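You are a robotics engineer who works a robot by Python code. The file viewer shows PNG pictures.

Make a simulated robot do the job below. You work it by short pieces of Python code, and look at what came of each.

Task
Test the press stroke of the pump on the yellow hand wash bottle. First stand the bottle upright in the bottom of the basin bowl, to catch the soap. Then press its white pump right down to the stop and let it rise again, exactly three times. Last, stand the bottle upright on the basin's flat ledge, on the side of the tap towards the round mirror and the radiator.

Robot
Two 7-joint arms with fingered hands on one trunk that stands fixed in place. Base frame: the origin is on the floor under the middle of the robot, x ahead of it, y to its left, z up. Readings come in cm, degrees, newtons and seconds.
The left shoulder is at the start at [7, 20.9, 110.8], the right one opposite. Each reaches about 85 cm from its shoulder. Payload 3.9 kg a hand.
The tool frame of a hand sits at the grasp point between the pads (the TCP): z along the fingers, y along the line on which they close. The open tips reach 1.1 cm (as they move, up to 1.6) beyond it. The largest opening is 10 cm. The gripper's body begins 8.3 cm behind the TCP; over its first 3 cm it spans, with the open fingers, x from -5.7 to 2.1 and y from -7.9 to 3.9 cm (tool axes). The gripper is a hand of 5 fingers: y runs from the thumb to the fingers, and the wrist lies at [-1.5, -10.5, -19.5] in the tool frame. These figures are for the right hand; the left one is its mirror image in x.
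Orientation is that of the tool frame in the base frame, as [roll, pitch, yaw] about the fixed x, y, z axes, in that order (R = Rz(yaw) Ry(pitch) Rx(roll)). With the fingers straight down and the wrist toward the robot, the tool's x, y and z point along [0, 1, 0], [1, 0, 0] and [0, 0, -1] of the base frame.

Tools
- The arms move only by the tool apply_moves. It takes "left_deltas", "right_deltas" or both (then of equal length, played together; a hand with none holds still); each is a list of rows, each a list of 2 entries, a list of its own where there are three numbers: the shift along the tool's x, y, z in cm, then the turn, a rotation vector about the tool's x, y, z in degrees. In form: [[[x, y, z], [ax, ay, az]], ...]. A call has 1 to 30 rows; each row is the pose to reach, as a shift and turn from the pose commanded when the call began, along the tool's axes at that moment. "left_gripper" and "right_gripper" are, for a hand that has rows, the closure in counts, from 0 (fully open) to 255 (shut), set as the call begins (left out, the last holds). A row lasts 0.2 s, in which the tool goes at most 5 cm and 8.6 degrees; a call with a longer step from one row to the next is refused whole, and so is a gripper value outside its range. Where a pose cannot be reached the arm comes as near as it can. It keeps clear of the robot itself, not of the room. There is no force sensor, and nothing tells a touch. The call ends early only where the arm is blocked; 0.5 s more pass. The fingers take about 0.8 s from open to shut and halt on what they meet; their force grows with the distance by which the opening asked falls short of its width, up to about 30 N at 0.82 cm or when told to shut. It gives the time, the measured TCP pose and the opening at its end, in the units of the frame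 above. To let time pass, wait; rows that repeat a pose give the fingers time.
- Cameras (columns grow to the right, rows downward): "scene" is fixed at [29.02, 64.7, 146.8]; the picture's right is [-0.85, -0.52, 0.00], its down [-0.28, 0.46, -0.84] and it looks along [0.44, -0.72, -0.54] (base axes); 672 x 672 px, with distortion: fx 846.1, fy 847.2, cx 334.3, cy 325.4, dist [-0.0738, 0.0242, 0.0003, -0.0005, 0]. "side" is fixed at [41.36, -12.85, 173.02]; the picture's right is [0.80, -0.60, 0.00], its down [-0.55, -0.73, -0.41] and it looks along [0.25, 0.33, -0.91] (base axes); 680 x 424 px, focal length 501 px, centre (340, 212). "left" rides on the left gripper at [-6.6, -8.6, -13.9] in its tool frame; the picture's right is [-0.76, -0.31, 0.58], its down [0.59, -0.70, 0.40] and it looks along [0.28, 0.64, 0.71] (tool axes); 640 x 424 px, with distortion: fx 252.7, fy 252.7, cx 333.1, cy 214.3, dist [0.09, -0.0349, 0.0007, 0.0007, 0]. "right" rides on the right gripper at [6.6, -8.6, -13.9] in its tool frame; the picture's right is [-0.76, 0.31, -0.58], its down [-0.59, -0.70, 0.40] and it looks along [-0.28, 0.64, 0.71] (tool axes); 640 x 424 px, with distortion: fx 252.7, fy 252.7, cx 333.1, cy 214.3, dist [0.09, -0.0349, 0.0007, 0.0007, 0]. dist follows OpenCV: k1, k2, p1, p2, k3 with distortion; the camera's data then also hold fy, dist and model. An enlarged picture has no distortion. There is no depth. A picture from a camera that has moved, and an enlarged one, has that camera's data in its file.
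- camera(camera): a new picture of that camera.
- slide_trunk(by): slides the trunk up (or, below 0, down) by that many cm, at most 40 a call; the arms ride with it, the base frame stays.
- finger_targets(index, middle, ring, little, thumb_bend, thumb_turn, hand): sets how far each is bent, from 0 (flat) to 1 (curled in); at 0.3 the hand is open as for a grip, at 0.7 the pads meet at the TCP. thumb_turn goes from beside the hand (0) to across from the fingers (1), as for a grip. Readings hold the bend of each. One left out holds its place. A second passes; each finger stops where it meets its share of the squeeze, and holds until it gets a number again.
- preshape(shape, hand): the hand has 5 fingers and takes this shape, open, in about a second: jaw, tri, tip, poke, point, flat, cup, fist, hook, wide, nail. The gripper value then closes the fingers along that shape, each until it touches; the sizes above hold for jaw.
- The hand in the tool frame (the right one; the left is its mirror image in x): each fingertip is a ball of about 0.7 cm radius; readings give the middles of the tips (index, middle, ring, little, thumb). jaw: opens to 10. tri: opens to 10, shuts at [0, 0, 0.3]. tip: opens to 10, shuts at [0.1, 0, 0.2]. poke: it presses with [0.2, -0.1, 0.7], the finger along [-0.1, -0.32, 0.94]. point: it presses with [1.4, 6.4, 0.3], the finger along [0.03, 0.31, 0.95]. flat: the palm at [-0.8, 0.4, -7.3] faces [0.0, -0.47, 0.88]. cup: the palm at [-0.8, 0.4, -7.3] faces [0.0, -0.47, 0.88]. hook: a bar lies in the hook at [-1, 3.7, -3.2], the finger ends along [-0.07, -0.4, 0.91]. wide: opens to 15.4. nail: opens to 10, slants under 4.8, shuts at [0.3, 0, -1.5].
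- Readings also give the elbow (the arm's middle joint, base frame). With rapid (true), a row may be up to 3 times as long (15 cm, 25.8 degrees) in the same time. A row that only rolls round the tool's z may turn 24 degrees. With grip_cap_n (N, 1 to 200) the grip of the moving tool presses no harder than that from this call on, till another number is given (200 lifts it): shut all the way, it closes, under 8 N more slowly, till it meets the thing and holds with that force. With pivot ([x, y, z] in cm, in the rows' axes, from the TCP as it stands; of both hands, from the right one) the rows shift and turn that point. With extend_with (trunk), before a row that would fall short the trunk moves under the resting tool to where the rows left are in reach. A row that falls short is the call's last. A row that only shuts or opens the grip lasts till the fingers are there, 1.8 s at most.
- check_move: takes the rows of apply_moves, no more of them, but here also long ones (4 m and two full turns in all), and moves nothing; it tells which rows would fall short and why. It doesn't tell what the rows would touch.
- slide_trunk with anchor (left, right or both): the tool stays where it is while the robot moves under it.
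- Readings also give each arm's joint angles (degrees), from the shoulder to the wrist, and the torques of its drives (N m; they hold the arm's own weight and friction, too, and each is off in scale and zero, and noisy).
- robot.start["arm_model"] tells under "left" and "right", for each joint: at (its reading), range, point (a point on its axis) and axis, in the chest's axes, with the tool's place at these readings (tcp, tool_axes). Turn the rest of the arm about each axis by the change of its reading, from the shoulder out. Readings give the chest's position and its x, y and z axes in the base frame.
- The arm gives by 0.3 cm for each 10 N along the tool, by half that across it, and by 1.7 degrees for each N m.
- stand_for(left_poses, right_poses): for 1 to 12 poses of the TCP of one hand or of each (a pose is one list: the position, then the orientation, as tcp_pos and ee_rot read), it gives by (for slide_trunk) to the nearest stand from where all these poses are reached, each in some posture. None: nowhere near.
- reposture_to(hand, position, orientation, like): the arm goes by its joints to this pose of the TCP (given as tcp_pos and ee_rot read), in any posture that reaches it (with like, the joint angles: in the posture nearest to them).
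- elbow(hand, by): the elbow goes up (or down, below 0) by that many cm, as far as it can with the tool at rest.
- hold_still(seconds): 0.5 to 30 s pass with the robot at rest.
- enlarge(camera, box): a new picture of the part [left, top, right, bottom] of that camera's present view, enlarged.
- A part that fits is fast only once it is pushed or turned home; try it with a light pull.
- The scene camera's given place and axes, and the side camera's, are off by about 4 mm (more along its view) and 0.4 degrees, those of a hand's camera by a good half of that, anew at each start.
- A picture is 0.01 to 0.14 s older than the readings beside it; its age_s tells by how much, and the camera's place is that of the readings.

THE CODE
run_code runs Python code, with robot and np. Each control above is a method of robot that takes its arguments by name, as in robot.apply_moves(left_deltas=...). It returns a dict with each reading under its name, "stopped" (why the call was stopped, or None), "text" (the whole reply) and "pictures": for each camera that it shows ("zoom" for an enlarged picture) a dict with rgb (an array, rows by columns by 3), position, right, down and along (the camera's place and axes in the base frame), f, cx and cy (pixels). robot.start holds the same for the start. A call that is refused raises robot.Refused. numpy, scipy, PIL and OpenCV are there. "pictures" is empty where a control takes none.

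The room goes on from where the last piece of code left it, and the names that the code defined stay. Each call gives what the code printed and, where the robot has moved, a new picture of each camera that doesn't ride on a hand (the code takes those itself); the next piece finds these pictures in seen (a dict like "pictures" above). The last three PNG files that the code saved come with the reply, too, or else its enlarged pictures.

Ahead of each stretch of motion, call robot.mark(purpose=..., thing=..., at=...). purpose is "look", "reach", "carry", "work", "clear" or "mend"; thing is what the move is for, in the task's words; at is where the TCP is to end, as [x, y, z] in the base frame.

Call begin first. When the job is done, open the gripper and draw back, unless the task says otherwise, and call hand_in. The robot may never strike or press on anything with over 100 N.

Request:
begin()

```text
The code runs in /workdir/runs/start0.
time: 0.0
left_tcp_pos: [45.44, 31.58, 111.26]
left_ee_rot: [-180.0, 0.1, 97.1]
left_width: 9.99
left_shape: jaw
left_bend: [0.3, 0.3, 0.3, 0.3, 0.3, 0.98]
left_fingertips: [[-0.66, 5.51, -0.05], [1.08, 5.66, 0.33], [2.77, 5.79, -0.09], [4.28, 5.4, -2.11], [0.0, -5.76, 0.3]]
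left_joint angles: [149.6, 84.9, 65.2, 121.6, -57.7, -109.0, 77.1]
left_joint torques: [7.31, -7.23, 8.13, -1.93, -0.55, 0.21, -0.1]
left_elbow: [10.6, 49.26, 114.74]
right_tcp_pos: [47.71, -13.73, 115.14]
right_ee_rot: [-180.0, 0.0, 97.2]
right_width: 10.0
right_shape: jaw
right_bend: [0.3, 0.3, 0.3, 0.3, 0.3, 0.98]
right_fingertips: [[0.62, 5.5, 0.0], [-1.09, 5.66, 0.4], [-2.78, 5.72, 0.04], [-4.31, 5.28, -2.14], [-0.02, -5.74, 0.26]]
right_joint angles: [169.6, 45.0, 42.4, 115.0, -44.4, -74.2, 66.8]
right_joint torques: [9.42, -3.69, 5.08, -6.06, -0.47, 0.38, 0.1]
right_elbow: [13.28, -39.46, 132.07]
trunk travel left (down, up): [-75.0, 9.0]
chest position: [-0.02, -0.02, 110.88]
chest axes: [[1.0, 0.0, 0.0], [0.0, 1.0, 0.0], [0.0, 0.0, 1.0]]
at 0 s; pictures: scene, side
```

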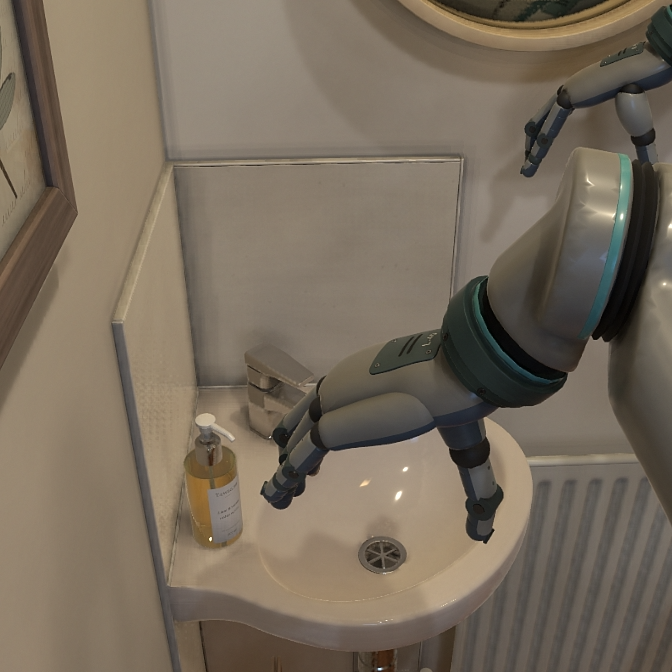

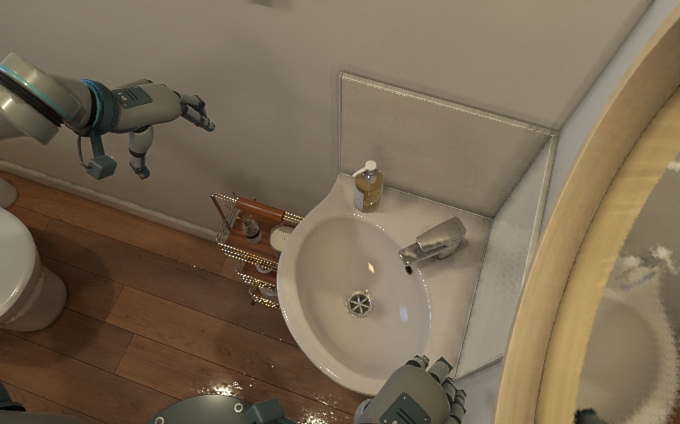

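```python
from PIL import Image
import json
print(robot.start.keys())
print(robot.start["arm_model"])
for k,p in robot.start["pictures"].items():
    print(k,{a:(b if a!='rgb' else b.shape) for a,b in p.items()})
z1=robot.enlarge(camera="scene", box=[150,390,290,570])
z2=robot.enlarge(camera="side", box=[330,145,410,225])
for z in (z1,z2):
    print(z['text'])
    print({a:(b if a!='rgb' else b.shape) for a,b in z['pictures']['zoom'].items()})
```

```text
dict_keys(['stopped', 'text', 'time', 'left_tcp_pos', 'left_ee_rot', 'left_width', 'left_shape', 'left_bend', 'left_fingertips', 'left_joint angles', 'left_joint torques', 'left_elbow', 'right_tcp_pos', 'right_ee_rot', 'right_width', 'right_shape', 'right_bend', 'right_fingertips', 'right_joint angles', 'right_joint torques', 'right_elbow', 'trunk travel left (down, up)', 'chest position', 'chest axes', 'pictures', 'arm_model'])
{'left': {'at': [149.63, 84.9, 65.16, 121.63, -57.75, -109.05, 77.09], 'range': [[-66.0, 170.0], [-23.0, 147.0], [-147.0, 147.0], [2.0, 144.0], [-164.0, 164.0], [-164.0, 164.0], [-172.0, 172.0]], 'point': [[7.0, 13.95, 0.0], [7.0, 20.87, 0.0], [7.39, 29.48, 0.66], [10.72, 49.33, 3.89], [19.38, 45.35, 9.74], [34.82, 31.82, 19.89], [38.11, 32.22, 15.5]], 'axis': [[0.0, -1.0, 0.0], [-0.8628, 0.0, 0.5056], [-0.0449, -0.996, -0.0766], [0.5714, 0.0373, -0.8198], [-0.6742, 0.591, -0.443], [-0.944, -0.3118, -0.1084], [-0.5973, -0.0736, 0.7986]], 'slides': [False, False, False, False, False, False, False], 'tcp': [45.45, 31.61, 0.4], 'tool_axes': [[-0.1228, 0.9924, -0.0005], [0.9924, 0.1228, 0.0], [0.0001, -0.0005, -1.0]]}, 'right': {'at': [169.6, 44.98, 42.42, 115.05, -44.36, -74.22, 66.77], 'range': [[-66.0, 170.0], [-23.0, 147.0], [-147.0, 147.0], [2.0, 144.0], [-164.0, 164.0], [-164.0, 164.0], [-172.0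, 172.0]], 'point': [[7.0, -13.95, 0.0], [7.0, -20.87, 0.0], [8.1, -26.99, 6.01], [13.09, -39.83, 21.04], [21.8, -33.24, 23.44], [37.42, -16.49, 23.66], [40.7, -16.07, 19.27]], 'axis': [[0.0, -1.0, 0.0], [0.9836, 0.0, -0.1805], [0.1277, -0.7069, 0.6957], [-0.5692, 0.5222, 0.6351], [0.6818, 0.7315, 0.0096], [0.9716, -0.2228, 0.0792], [0.5971, 0.0748, -0.7987]], 'slides': [False, False, False, False, False, False, False], 'tcp': [47.67, -13.69, 4.16], 'tool_axes': [[-0.1239, 0.9923, 0.0003], [0.9923, 0.1239, -0.0001], [-0.0001, 0.0002, -1.0]]}}
scene {'position': array([ 29.02,  64.7 , 146.8 ]), 'right': array([-0.8525, -0.5227,  0.    ]), 'down': array([-0.2823,  0.4605, -0.8416]), 'along': array([ 0.4399, -0.7175, -0.5401]), 'f': 846.1, 'cx': 334.3, 'cy': 325.4, 'fy': 847.2, 'dist': array([-0.0738,  0.0242,  0.0003, -0.0005,  0.    ]), 'model': 'radial', 'age_s': 0.029, 'rgb': (672, 672, 3)}
right {'position': array([ 38.3 ,  -8.08, 128.71]), 'right': array([ 0.399 , -0.712 ,  0.5777]), 'down': array([-0.6246, -0.6724, -0.3972]), 'along': array([ 0.6713, -0.2023, -0.713 ]), 'f': 252.7, 'cx': 333.1, 'cy': 214.3, 'fy': 252.7, 'dist': array([ 0.09  , -0.0349,  0.0007,  0.0007,  0.    ]), 'model': 'radial', 'age_s': 0.016, 'rgb': (424, 640, 3)}
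left {'position': array([ 37.67,  23.86, 125.08]), 'right': array([-0.2111, -0.7892, -0.5767]), 'down': array([-0.77  ,  0.4977, -0.3992]), 'along': array([ 0.602 ,  0.3599, -0.7127]), 'f': 252.7, 'cx': 333.1, 'cy': 214.3, 'fy': 252.7, 'dist': array([ 0.09  , -0.0349,  0.0007,  0.0007,  0.    ]), 'model': 'radial', 'age_s': 0.032, 'rgb': (424, 640, 3)}
side {'position': array([ 41.36, -12.85, 173.02]), 'right': array([ 0.7969, -0.6042,  0.    ]), 'down': array([-0.5503, -0.7259, -0.4126]), 'along': array([ 0.2493,  0.3288, -0.9109]), 'f': 500.7, 'cx': 340.0, 'cy': 212.0, 'age_s': 0.034, 'rgb': (424, 680, 3)}
3.69 times; it has an f, cx and cy of its own
{'position': array([ 29.02,  64.7 , 146.8 ]), 'right': array([-0.8525, -0.5227,  0.    ]), 'down': array([-0.2823,  0.4605, -0.8416]), 'along': array([ 0.4399, -0.7175, -0.5401]), 'f': 3125.3, 'cx': 761.1, 'cy': -238.6, 'age_s': 0.029, 'rgb': (672, 672, 3)}
5.30 times; it has an f, cx and cy of its own
{'position': array([ 41.36, -12.85, 173.02]), 'right': array([ 0.7969, -0.6042,  0.    ]), 'down': array([-0.5503, -0.7259, -0.4126]), 'along': array([ 0.2493,  0.3288, -0.9109]), 'f': 2653.9, 'cx': 181.0, 'cy': 355.1, 'age_s': 0.034, 'rgb': (424, 680, 3)}
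at 0 s; pictures: 002_zoom.png, 003_zoom.png
```

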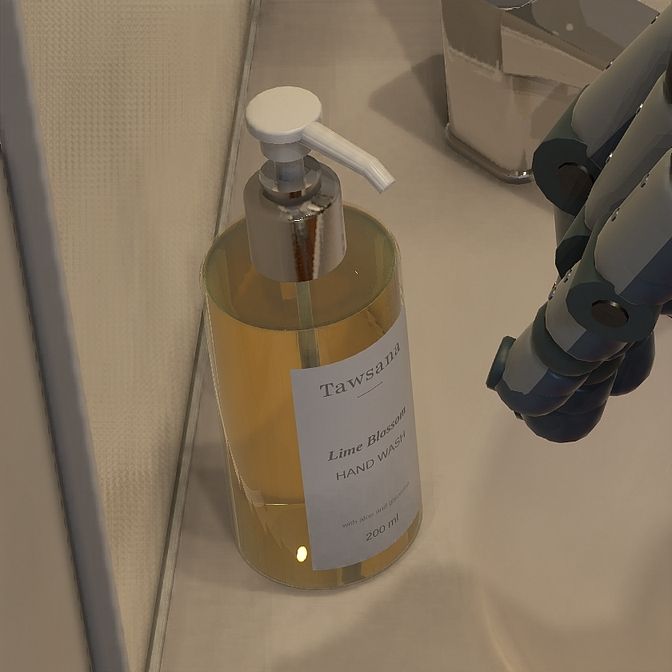

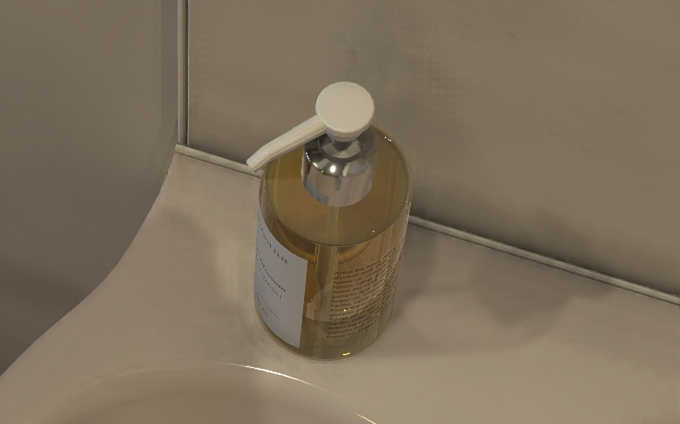

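```python
import cv2
Z={'b_scene':z1['pictures']['zoom'],'b_side':z2['pictures']['zoom']}
z3=robot.enlarge(camera="scene", box=[150,290,550,672]); Z['basin_scene']=z3['pictures']['zoom']
z4=robot.enlarge(camera="side", box=[260,160,520,410]); Z['basin_side']=z4['pictures']['zoom']
S=robot.start['pictures']
Image.fromarray(np.vstack([S['left']['rgb'],S['right']['rgb']])).resize((960,1272),Image.LANCZOS).save('hands.png')
Image.fromarray(Z['basin_scene']['rgb']).save('a.png')
Image.fromarray(Z['basin_side']['rgb']).save('b.png')
for k in Z: print(k,Z[k]['f'],Z[k]['cx'],Z[k]['cy'],Z[k]['rgb'].shape)
```

```text
b_scene 3125.3 761.1 -238.6 (672, 672, 3)
b_side 2653.9 181.0 355.1 (424, 680, 3)
basin_scene 1399.4 309.1 81.1 (672, 672, 3)
basin_side 849.2 255.2 88.2 (424, 680, 3)
at 0 s; pictures: hands.png, a.png, b.png
```

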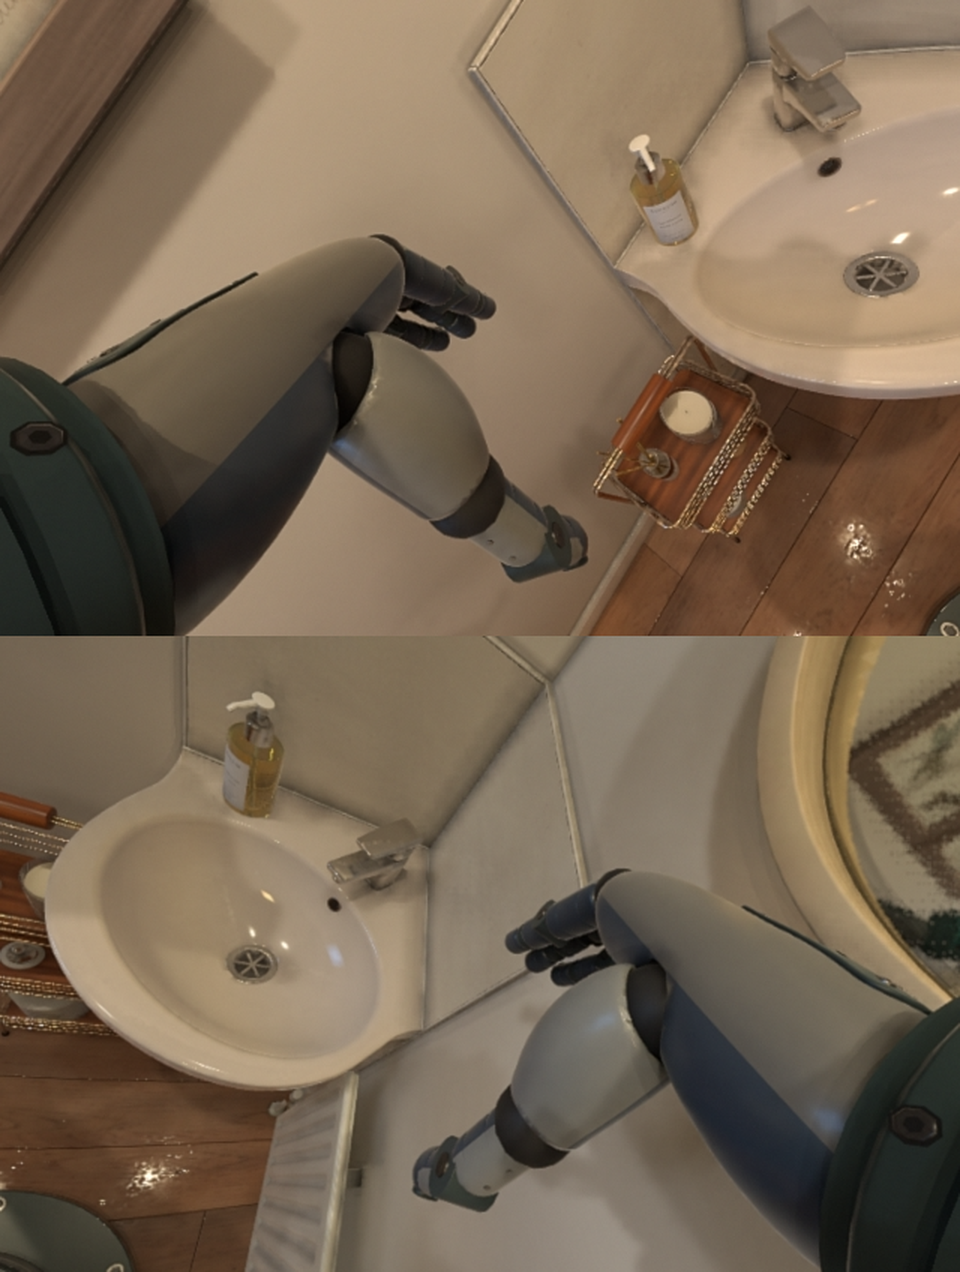

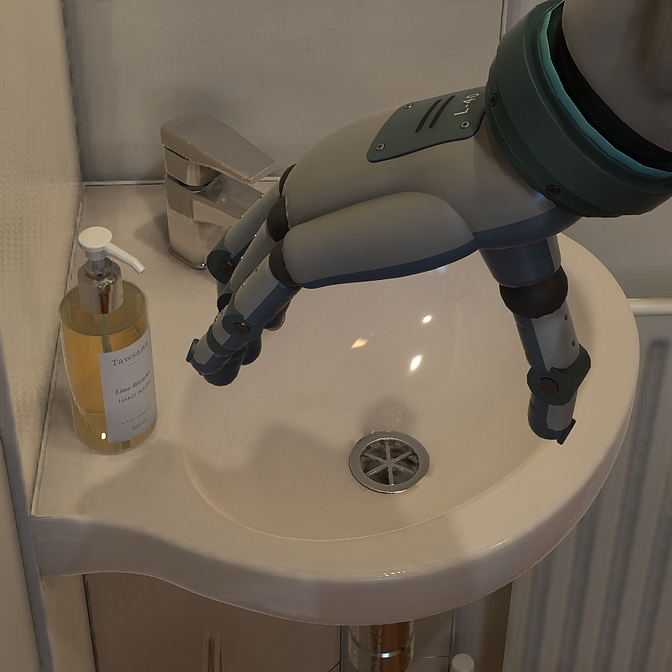

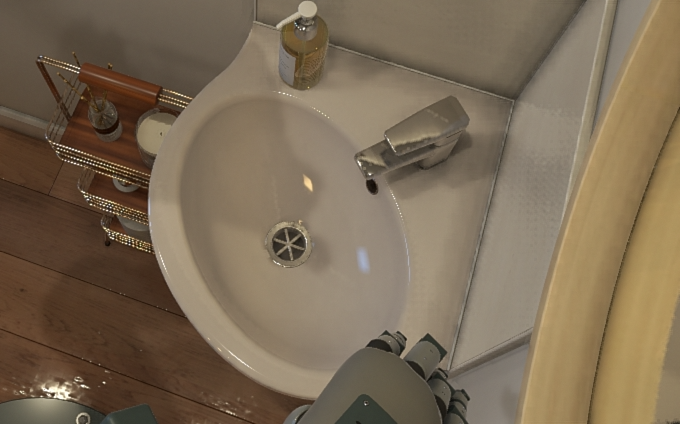

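```python
def ray(p,u,v):
    if 'dist' in p:
        K=np.array([[p['f'],0,p['cx']],[0,p.get('fy',p['f']),p['cy']],[0,0,1.]])
        x,y=cv2.undistortPoints(np.array([[[u,v]]],float),K,np.array(p['dist'],float))[0,0]
    else:
        x,y=(u-p['cx'])/p['f'],(v-p['cy'])/p['f']
    d=x*np.array(p['right'])+y*np.array(p['down'])+np.array(p['along'])
    return np.array(p['position'],float),d/np.linalg.norm(d)
def proj(p,P):
    P=np.atleast_2d(np.array(P,float))-p['position']
    c=np.stack([P@p['right'],P@p['down'],P@p['along']],1)
    if 'dist' in p:
        K=np.array([[p['f'],0,p['cx']],[0,p.get('fy',p['f']),p['cy']],[0,0,1.]])
        return cv2.projectPoints(c,np.zeros(3),np.zeros(3),K,np.array(p['dist'],float))[0][:,0]
    return np.stack([p['f']*c[:,0]/c[:,2]+p['cx'],p['f']*c[:,1]/c[:,2]+p['cy']],1)
def tri(*obs):
    A=np.zeros((3,3));b=np.zeros(3);rs=[ray(*o) for o in obs]
    for o,d in rs:
        M=np.eye(3)-np.outer(d,d);A+=M;b+=M@o
    P=np.linalg.solve(A,b)
    return P.round(2),[round(float(np.linalg.norm(np.cross(P-o,d))),2) for o,d in rs]
def onz(p,u,v,z):
    o,d=ray(p,u,v);return (o+d*(z-o[2])/d[2]).round(2)
print('pump top',tri((Z['b_scene'],284,110),(Z['b_side'],345,106),(S['left'],639/1.5,143/1.5),(S['right'],263/1.5,(699-636)/1.5)))
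print('spout',tri((Z['b_scene'],386,186),(Z['b_side'],251,165)))
print('drain',tri((Z['basin_scene'],389,461),(Z['basin_side'],289,244),(S['left'],881/1.5,273/1.5),(S['right'],252/1.5,(964-636)/1.5)))
print('corner',tri((Z['basin_scene'],82,184),(Z['basin_side'],514,100),(S['left'],748/1.5,63/1.5),(S['right'],428/1.5,(847-636)/1.5)))
Z['l1']=robot.enlarge(camera="left", box=[380,0,640,280])['pictures']['zoom']
Z['r1']=robot.enlarge(camera="right", box=[20,20,320,320])['pictures']['zoom']
```

```text
pump top (array([71.74, 18.28, 96.78]), [0.18, 0.33, 0.3, 0.1])
spout (array([68.19, 18.88, 96.19]), [0.17, 0.17])
drain (array([59.45,  4.38, 72.4 ]), [0.07, 0.37, 0.36, 0.1])
corner (array([89.08,  0.18, 82.27]), [0.27, 0.35, 0.41, 0.2])
at 0 s; pictures: 006_zoom.png, 007_zoom.png
```

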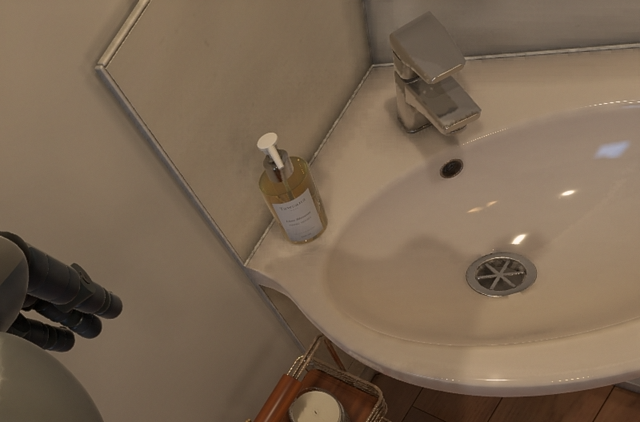

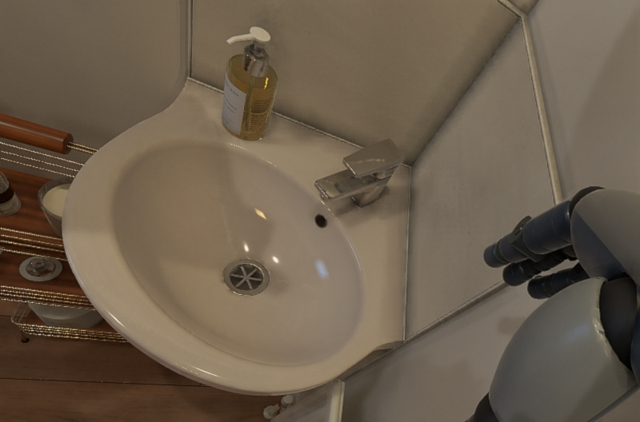

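```python
def ortho(p,z,x0=38,x1=95,y0=-28,y1=32,s=12):
    xs=np.arange(x1,x0,-1/s);ys=np.arange(y1,y0,-1/s)
    X,Y=np.meshgrid(xs,ys,indexing='ij')
    P=np.stack([X.ravel(),Y.ravel(),np.full(X.size,z)],1)
    uv=proj(p,P).reshape(X.shape+(2,)).astype(np.float32)
    im=cv2.remap(p['rgb'],uv[...,0],uv[...,1],cv2.INTER_CUBIC)
    im=np.clip(im.astype(float)*1.4,0,255).astype(np.uint8)
    for x in range(int(np.ceil(x0/5))*5,int(x1)+1,5):
        r=int((x1-x)*s);im[max(0,r-0):r+1,::4]=(0,255,255);cv2.putText(im,str(x),(2,r-2),0,0.4,(255,255,0),1)
    for y in range(int(np.ceil(y0/5))*5,int(y1)+1,5):
        c=int((y1-y)*s);im[::4,c:c+1]=(0,255,255);cv2.putText(im,str(y),(c+2,12),0,0.4,(255,255,0),1)
    return im
ims=[ortho(Z[k],82.0) for k in ('basin_scene','basin_side','l1','r1')]
Image.fromarray(np.vstack([np.hstack(ims[:2]),np.hstack(ims[2:])])).save('o.png')
```

```text
at 0 s; pictures: o.png
```

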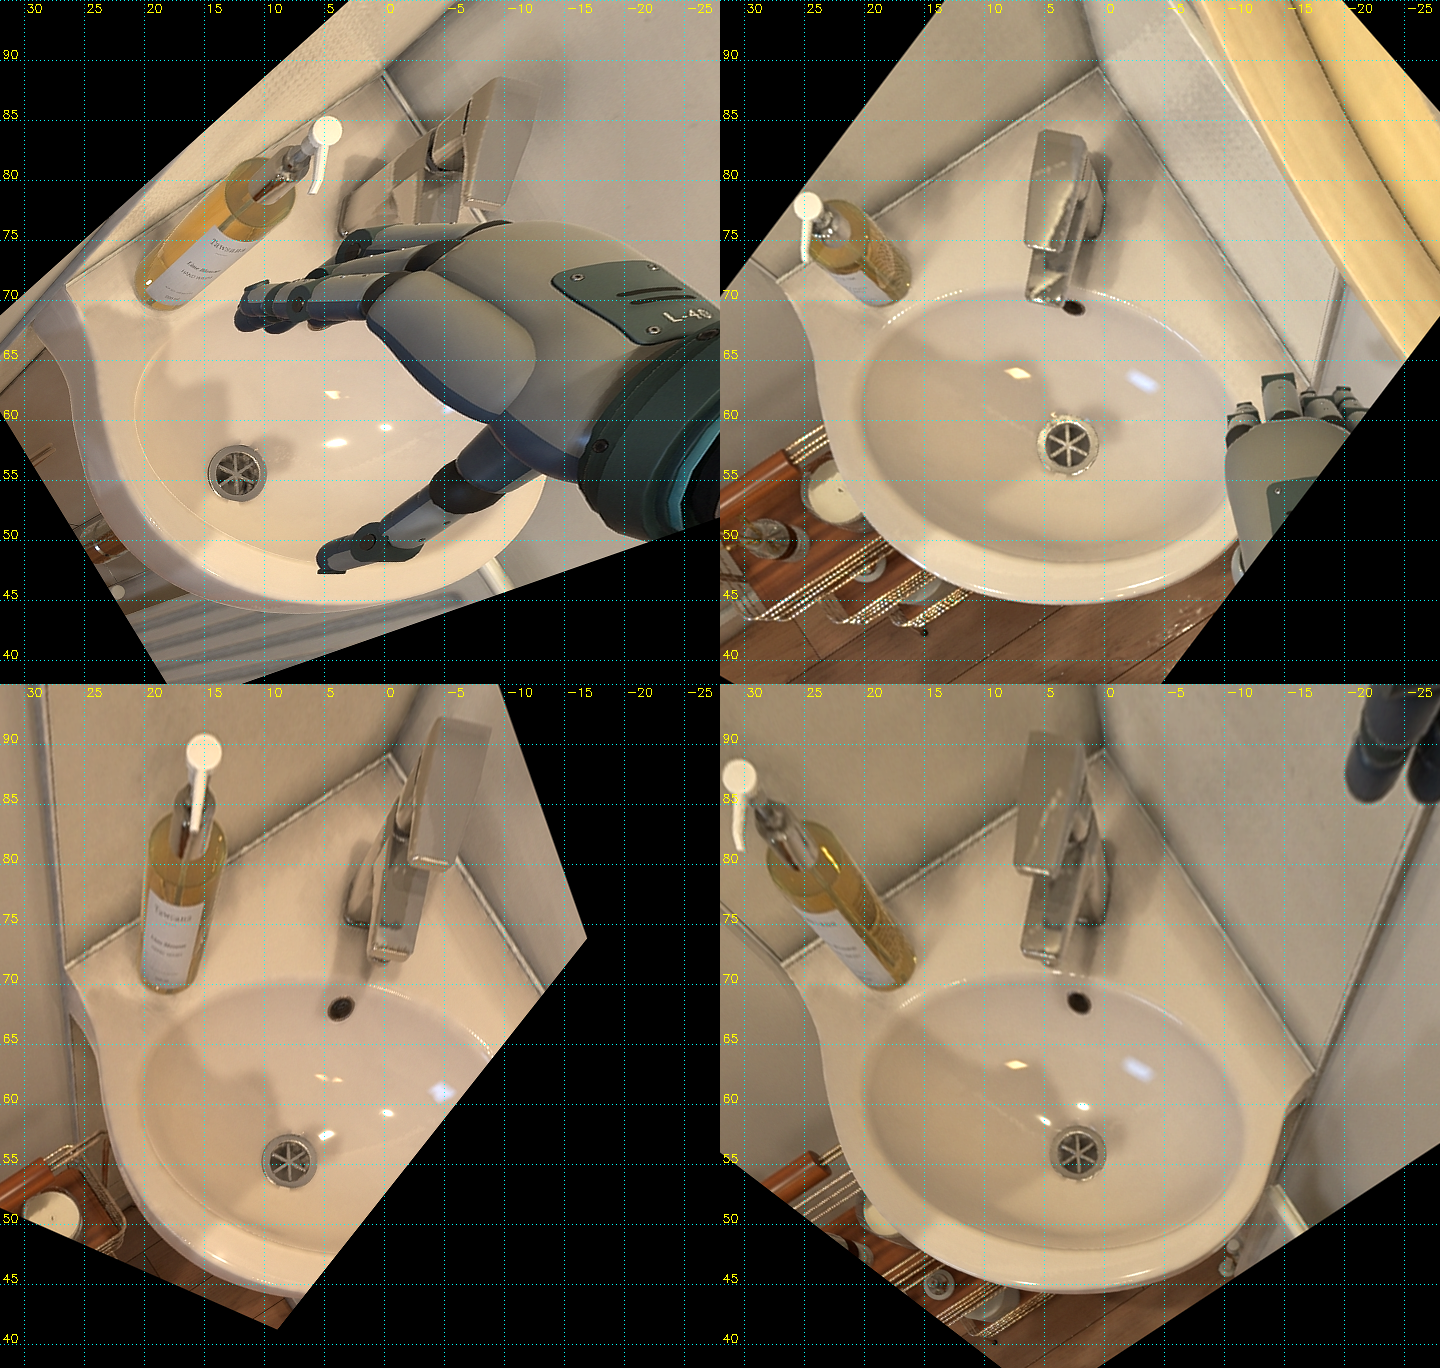

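```python
Z['pump_scene']=robot.enlarge(camera="scene", box=[160,395,272,507])['pictures']['zoom']
Z['b_left']=robot.enlarge(camera="left", box=[385,85,490,175])['pictures']['zoom']
Z['b_right']=robot.enlarge(camera="right", box=[115,30,220,130])['pictures']['zoom']
def up(p,box,s):
    q=dict(p);x0,y0,x1,y1=box
    q['rgb']=cv2.resize(p['rgb'][y0:y1,x0:x1],None,fx=s,fy=s,interpolation=cv2.INTER_CUBIC)
    q['f']=p['f']*s;q['cx']=(p['cx']-x0+0.5)*s-0.5;q['cy']=(p['cy']-y0+0.5)*s-0.5
    if 'fy' in p:q['fy']=p['fy']*s
    return q
def br(im,g=1.4): return np.clip(im.astype(float)*g,0,255).astype(np.uint8)
Image.fromarray(br(Z['pump_scene']['rgb'])).save('a.png')
Image.fromarray(br(Z['b_left']['rgb'])).resize((1280,848),Image.BICUBIC).save('b.png')
Image.fromarray(br(Z['b_right']['rgb'])).resize((1280,848),Image.BICUBIC).save('c.png')
```

```text
at 0 s; pictures: a.png, b.png, c.png
```

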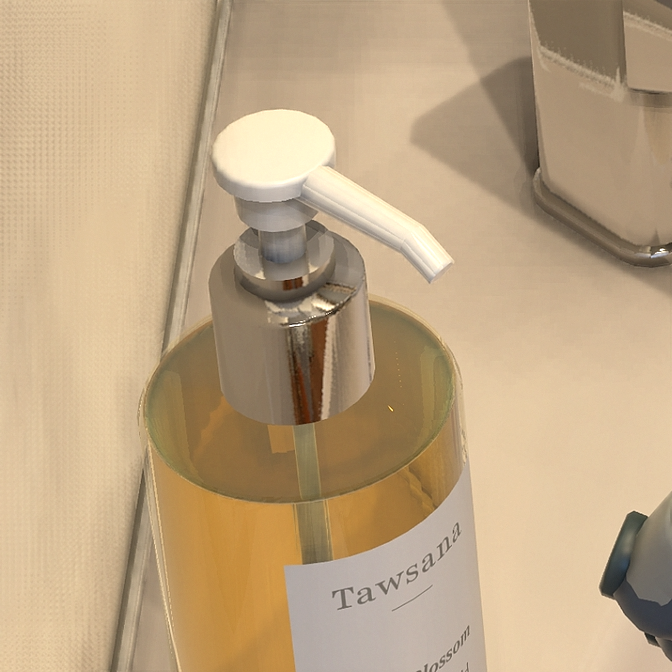

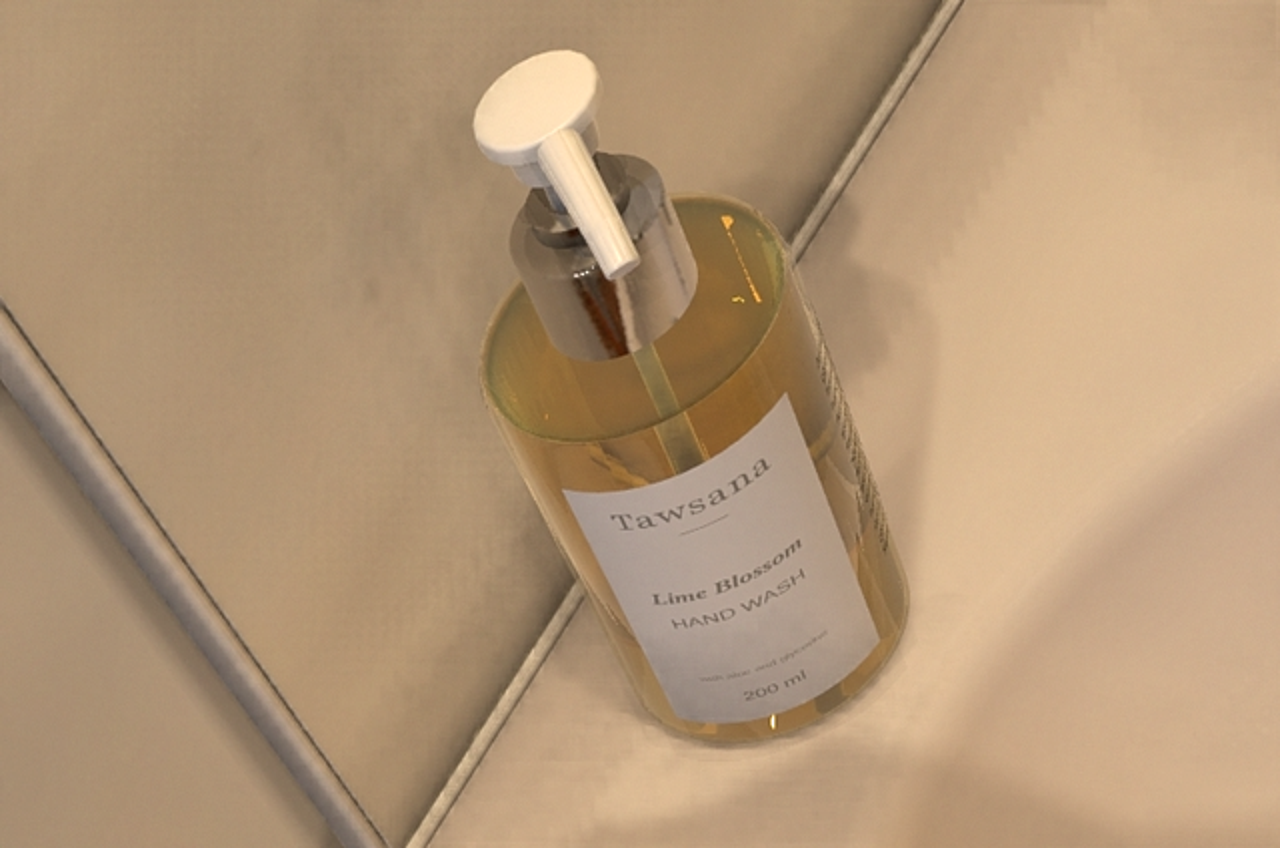

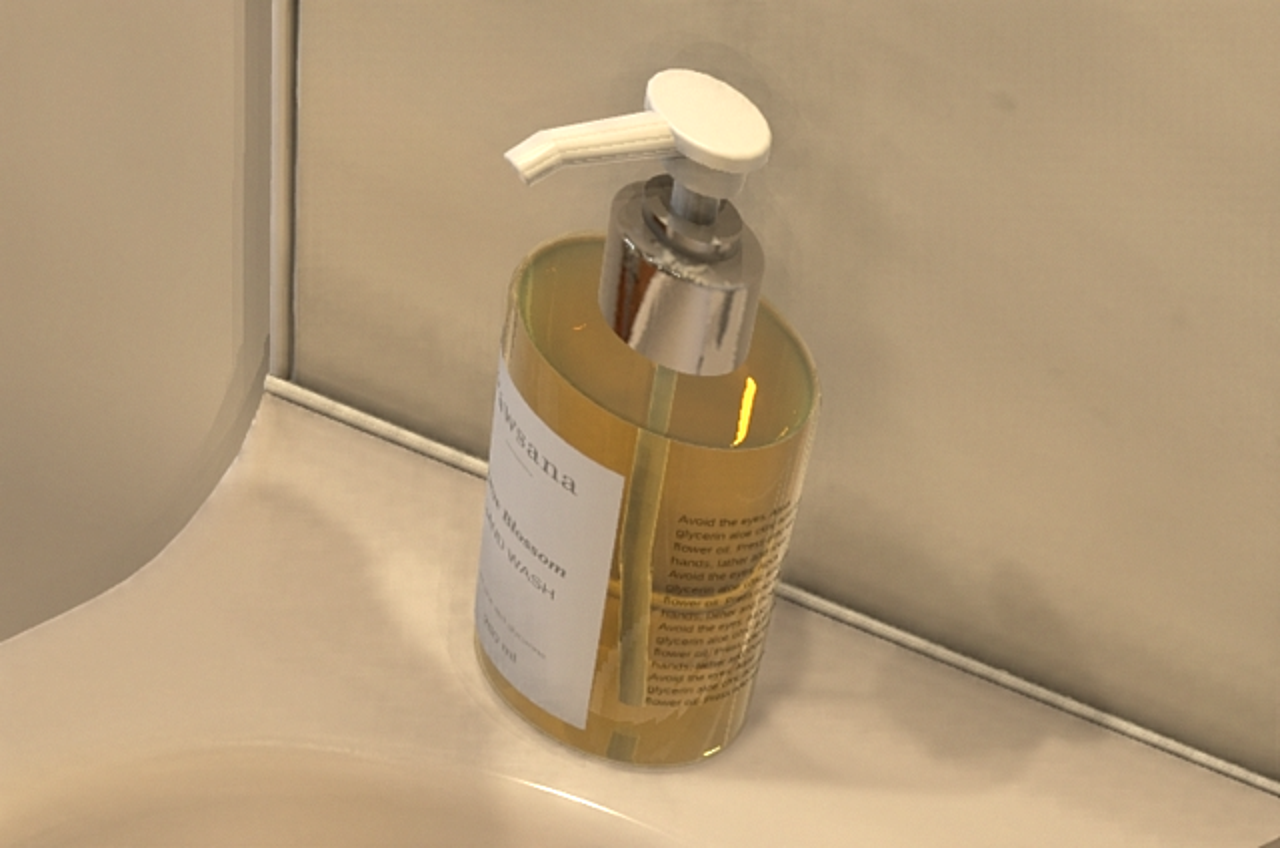

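```python
def zoom_at(cam,P,half,name):
    p=robot.camera(camera=cam)['pictures'][cam]
    u,v=proj(p,P)[0];H,W=p['rgb'].shape[:2]
    hw=half*W/H
    box=[int(max(0,u-hw)),int(max(0,v-half)),int(min(W,u+hw)),int(min(H,v+half))]
    Z[name]=robot.enlarge(camera=cam,box=box)['pictures']['zoom'];return Z[name]
D=[59.45,4.38,72.4]
ims=[]
for cam,h in (('scene',56),('side',36),('left',36),('right',36)):
    z=zoom_at(cam,D,h,'d_'+cam);im=np.zeros((672,680,3),np.uint8);im[:z['rgb'].shape[0],:z['rgb'].shape[1]]=br(z['rgb']);ims.append(im)
Image.fromarray(np.vstack([np.hstack(ims[:2]),np.hstack(ims[2:])[:424]])).save('a.png')
ims=[]
for cam,h in (('scene',90),('side',60),('left',55),('right',55)):
    z=zoom_at(cam,[74,-1,87],h,'t_'+cam);im=np.zeros((672,680,3),np.uint8);im[:z['rgb'].shape[0],:z['rgb'].shape[1]]=br(z['rgb']);ims.append(im)
Image.fromarray(np.vstack([np.hstack(ims[:2]),np.hstack(ims[2:])[:424]])).save('b.png')
```

```text
at 0 s; pictures: a.png, b.png
```

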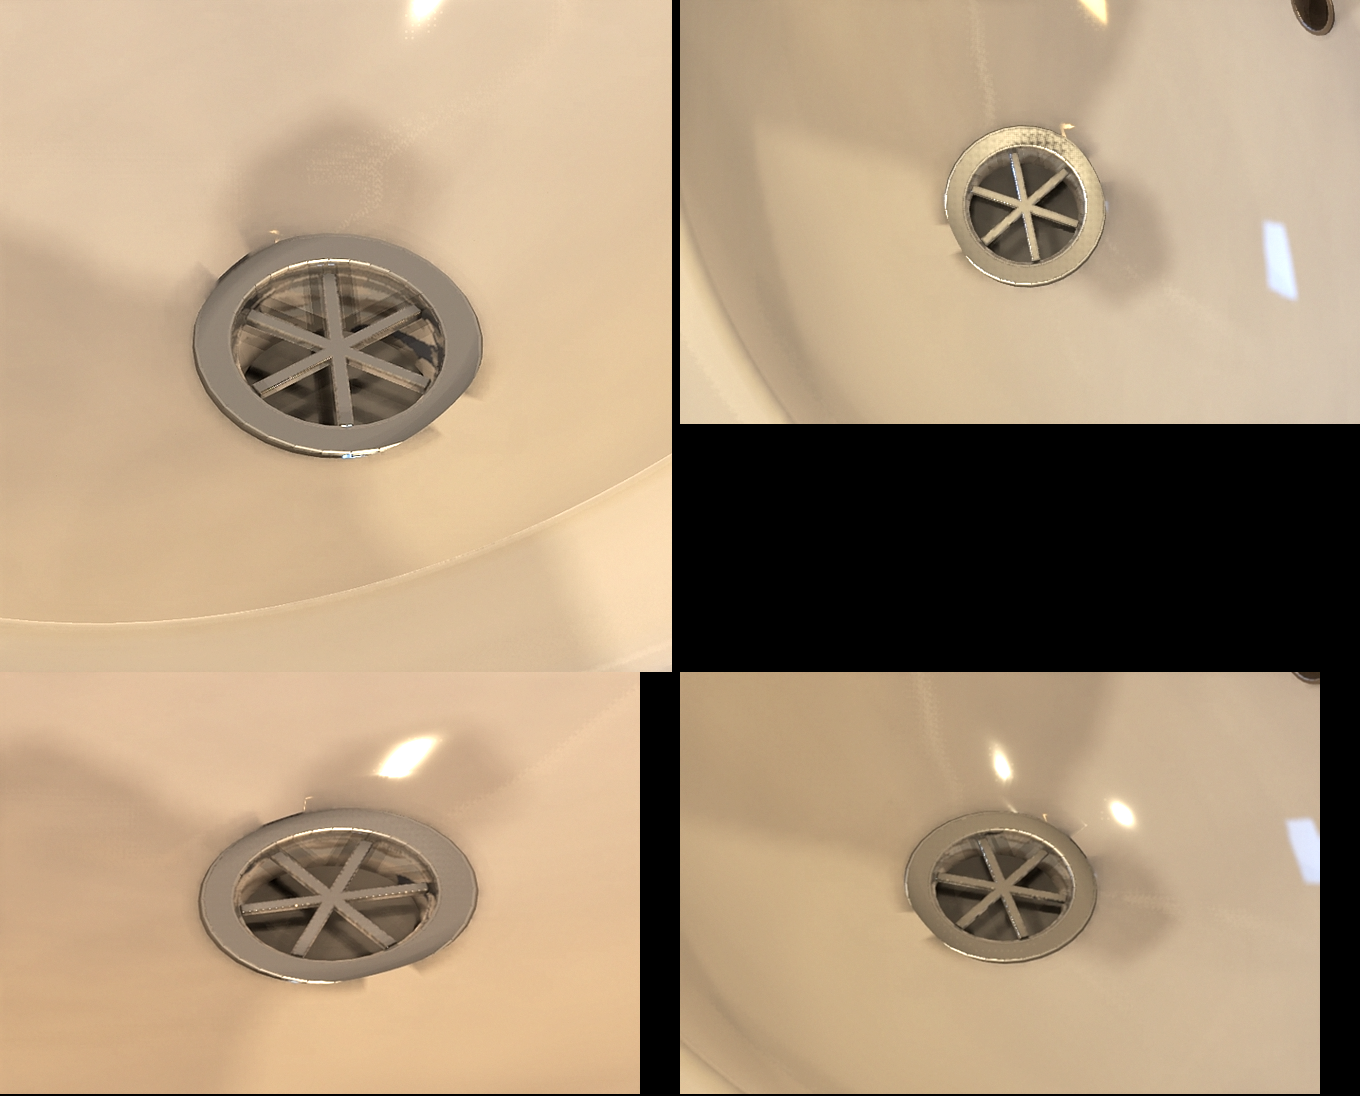

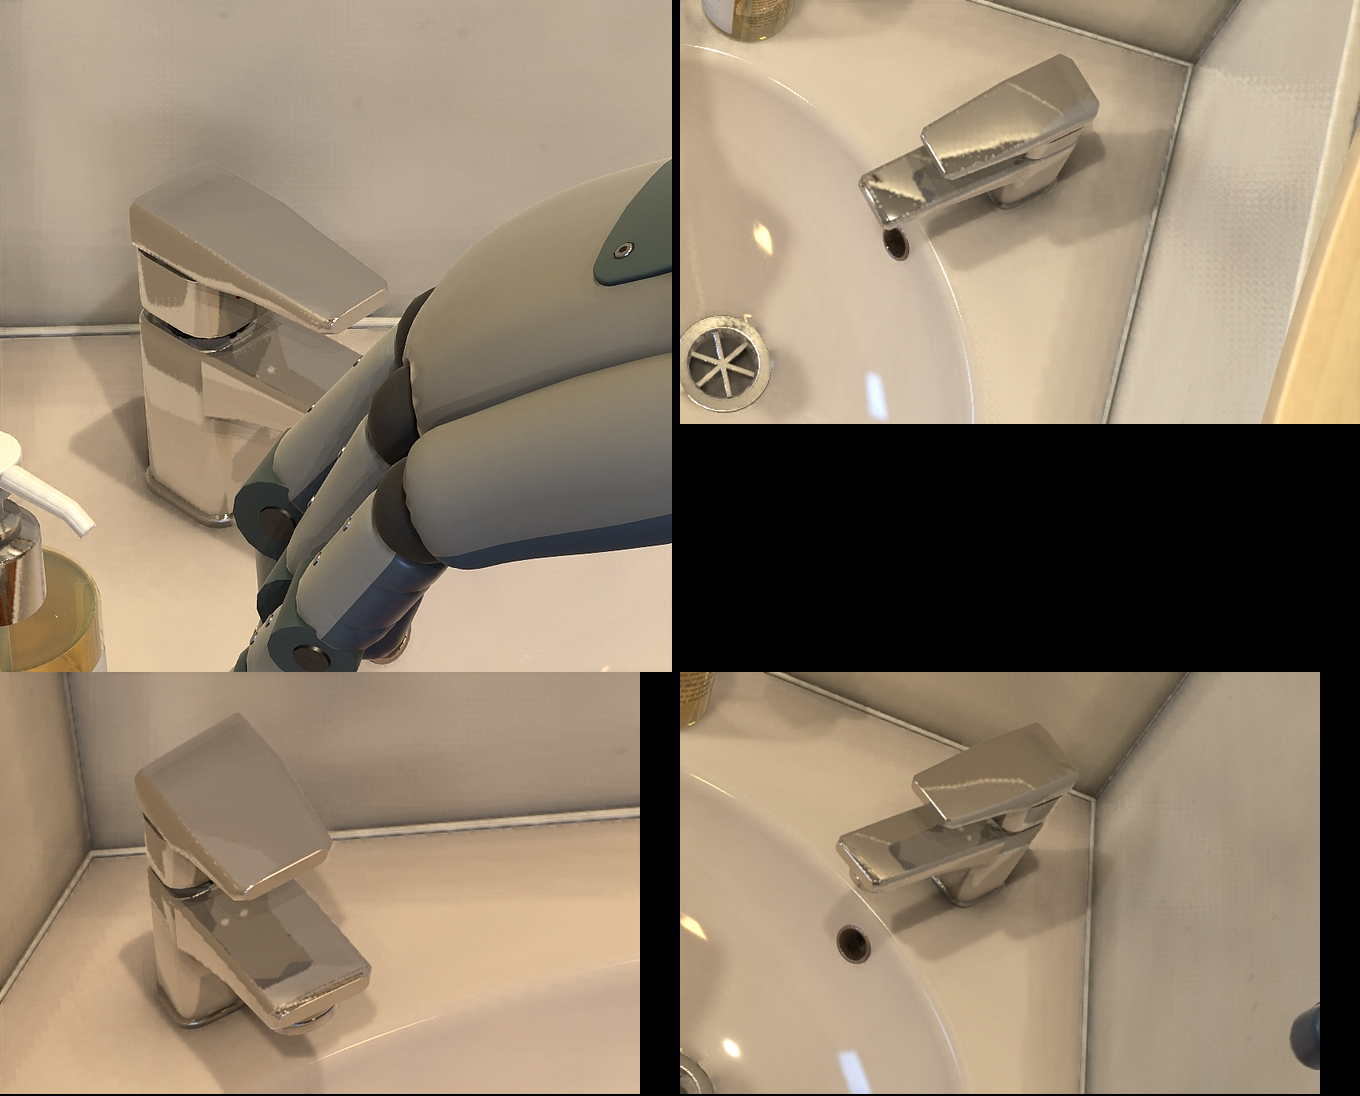

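```python
from scipy.spatial.transform import Rotation as Rot
from scipy.optimize import least_squares
camof={'b_scene':'scene','b_side':'side','basin_scene':'scene','basin_side':'side','l1':'left','r1':'right','pump_scene':'scene','b_left':'left','b_right':'right'}
for c in ('scene','side','left','right'): camof['d_'+c]=c;camof['t_'+c]=c
obs={
'top':[('pump_scene',273.5,147),('b_side',345,106),('b_left',536/2,101/2),('b_right',709/2,114/2)],
'spout':[('pump_scene',442,273),('b_side',251,165),('b_left',623/2,268/2),('b_right',515/2,169/2)],
'labTR':[('b_side',307,268),('b_left',786/2,392/2),('b_right',624/2,476/2)],
'labBR':[('b_side',300,349),('b_left',879/2,641/2),('b_right',585/2,729/2)],
'labTL':[('pump_scene',284,565),('b_left',562/2,488/2)],
'labBL':[('b_scene',314,571),('b_left',679/2,717/2)],
'drain':[('d_scene',338,351),('d_side',1025-680,206),('d_left',333,899-672),('d_right',1002-680,889-672)],
'corner':[('basin_scene',82,184),('t_side',1190-680,66),('t_left',91,853-672),('t_right',1094-680,800-672)],
'endL':[('b_side',178,148),('b_right',268/2,382/2),('l1',246,265)],
}
def corr(p,c):
    q=dict(p);B=np.stack([p['right'],p['down'],p['along']],1)
    q['position']=p['position']+B@c[:3]
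    B2=B@Rot.from_rotvec(np.radians(c[3:])).as_matrix()
    q['right'],q['down'],q['along']=B2.T;return q
cams=['scene','side','left','right'];names=list(obs)
sig={'scene':[.3,.3,.5,.3,.3,.3],'side':[.3,.3,.5,.3,.3,.3],'left':[.17,.17,.25,.2,.2,.2],'right':[.17,.17,.25,.2,.2,.2]}
def res(x):
    r=[];C={c:x[6*i:6*i+6] for i,c in enumerate(cams)}
    for c in cams:r+=list(C[c]/sig[c])
    for j,n in enumerate(names):
        P=x[24+3*j:27+3*j]
        for k,u,v in obs[n]:
            q=corr(Z[k],C[camof[k]]);r+=list((proj(q,P)[0]-[u,v])/1.5)
    return np.array(r)
x0=np.concatenate([np.zeros(24)]+[tri(*[(Z[k],u,v) for k,u,v in obs[n]])[0] for n in names])
s=least_squares(res,x0)
C={c:s.x[6*i:6*i+6] for i,c in enumerate(cams)}
print({c:C[c].round(2) for c in C});print(s.fun[24:].round(1))
for j,n in enumerate(names):print(n,s.x[24+3*j:27+3*j].round(2),x0[24+3*j:27+3*j])
ZC={k:corr(Z[k],C[camof[k]]) for k in Z}
def T(*o):return tri(*[(ZC[k],u,v) for k,u,v in o])
print('lever FL',T(('t_scene',333,330),('t_side',921-680,137),('t_left',243,895-672),('t_right',914-680,785-672)))
print('lever FR',T(('t_scene',387,290),('t_side',946-680,178),('t_left',329,847-672),('t_right',947-680,824-672)))
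print('lever BR',T(('t_scene',216,162),('t_side',1098-680,100),('t_left',240,713-672),('t_right',1077-680,768-672)))
print('spout FL',T(('t_side',860-680,182),('t_left',275,1012-672),('t_right',837-680,843-672)))
print('spout FR',T(('t_side',888-680,226),('t_left',369,968-672),('t_right',873-680,886-672)))
print('tap base FR',onz(ZC['t_right'],961-680,906-672,82),onz(ZC['t_side'],1003-680,208,82),'BR',onz(ZC['t_right'],1009-680,880-672,82))
print('splash top corner',tri((corr(S['scene'],C['scene']),170,162),(corr(S['side'],C['side']),556,133),(corr(S['right'],C['right']),547/1.5,(683-636)/1.5)))
def circ(c,r,n=60):
    a=np.linspace(0,2*np.pi,n);return np.stack([c[0]+r*np.cos(a),c[1]+r*np.sin(a),np.full(n,c[2])],1)
def draw(p,curves,g=1.4):
    im=br(p['rgb'],g).copy()
    for cv in curves:
        for u,v in proj(p,cv):
            if abs(u)<5000 and abs(v)<5000: cv2.circle(im,(int(round(u)),int(round(v))),1,(0,255,255),-1)
    return im
def sheet(ims,name):
    o=[]
    for i in ims:
        im=np.zeros((max(j.shape[0] for j in ims),680,3),np.uint8);im[:i.shape[0],:i.shape[1]]=i;o.append(im)
    if len(o)%2:o.append(np.zeros_like(o[0]))
    Image.fromarray(np.vstack([np.hstack(o[i:i+2]) for i in range(0,len(o),2)])).save(name)
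top=s.x[24:27].copy()
def bottle(top):
    return [circ(top-[0,0,h],r) for h,r in ((0,.95),(2.4,1.3),(4.4,1.3),(5.4,2.65),(14.7,2.55))]
sheet([draw(ZC[k],bottle(top)) for k in ('b_scene','b_side','b_left','b_right')],'a.png')
```

```text
{'scene': array([-0.02, -0.08, -0.2 ,  0.09,  0.23,  0.29]), 'side': array([-0.13,  0.17, -0.08, -0.17, -0.02,  0.05]), 'left': array([-0.01, -0.08,  0.12, -0.05,  0.01, -0.2 ]), 'right': array([-0.04,  0.02, -0.04,  0.02, -0.18, -0.03])}
[ 0.   0.  -0.1  1.2 -0.8 -0.   0.4 -0.4 -0.2 -0.2 -0.1  1.1 -0.4  0.4
  0.2 -0.4 -0.2 -2.8  1.6  0.  -0.3  1.2  0.1 -0.1 -0.  -0.2 -0.3  0.2
  0.1  0.1 -0.1 -0.2  0.1  0.1 -0.1 -0.2 -0.1  0.2 -0.5  0.3  0.  -0.5
  0.1 -0.   0.7 -0.8  0.8 -0.3  0.   0.7 -0.5 -0.2  0.3  0.5 -0.  -0.4
 -0.7  0.6]
top [71.43 18.16 96.96] [71.76 18.26 96.72]
spout [67.88 18.59 96.26] [68.19 18.69 96.03]
labTR [69.08 16.76 90.55] [69.38 16.82 90.36]
labBR [69.23 16.83 83.08] [69.56 16.92 82.81]
labTL [70.07 20.46 90.6 ] [70.47 20.37 90.  ]
labBL [70.03 20.46 83.24] [70.38 20.39 82.6 ]
drain [59.22  4.35 72.39] [59.46  4.4  72.09]
corner [8.856e+01 5.000e-02 8.259e+01] [8.907e+01 6.000e-02 8.216e+01]
endL [70.9  26.53 82.56] [71.22 26.6  82.37]
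lever FL (array([70.39,  3.94, 92.15]), [0.03, 0.03, 0.08, 0.03])
lever FR (array([69.92,  1.59, 92.29]), [0.07, 0.05, 0.07, 0.06])
lever BR (array([77.61, -0.22, 93.33]), [0.26, 0.42, 0.25, 0.1])
spout FL (array([67.5 ,  4.66, 89.  ]), [0.07, 0.2, 0.16])
spout FR (array([67.  ,  2.07, 89.08]), [0.12, 0.1, 0.2])
tap base FR [74.97  0.26 82.  ] [74.87  0.24 82.  ] BR [78.9  -0.34 82.  ]
splash top corner (array([ 8.9260e+01, -2.0000e-02,  1.1262e+02]), [0.11, 0.17, 0.19])
at 0 s; pictures: a.png
```

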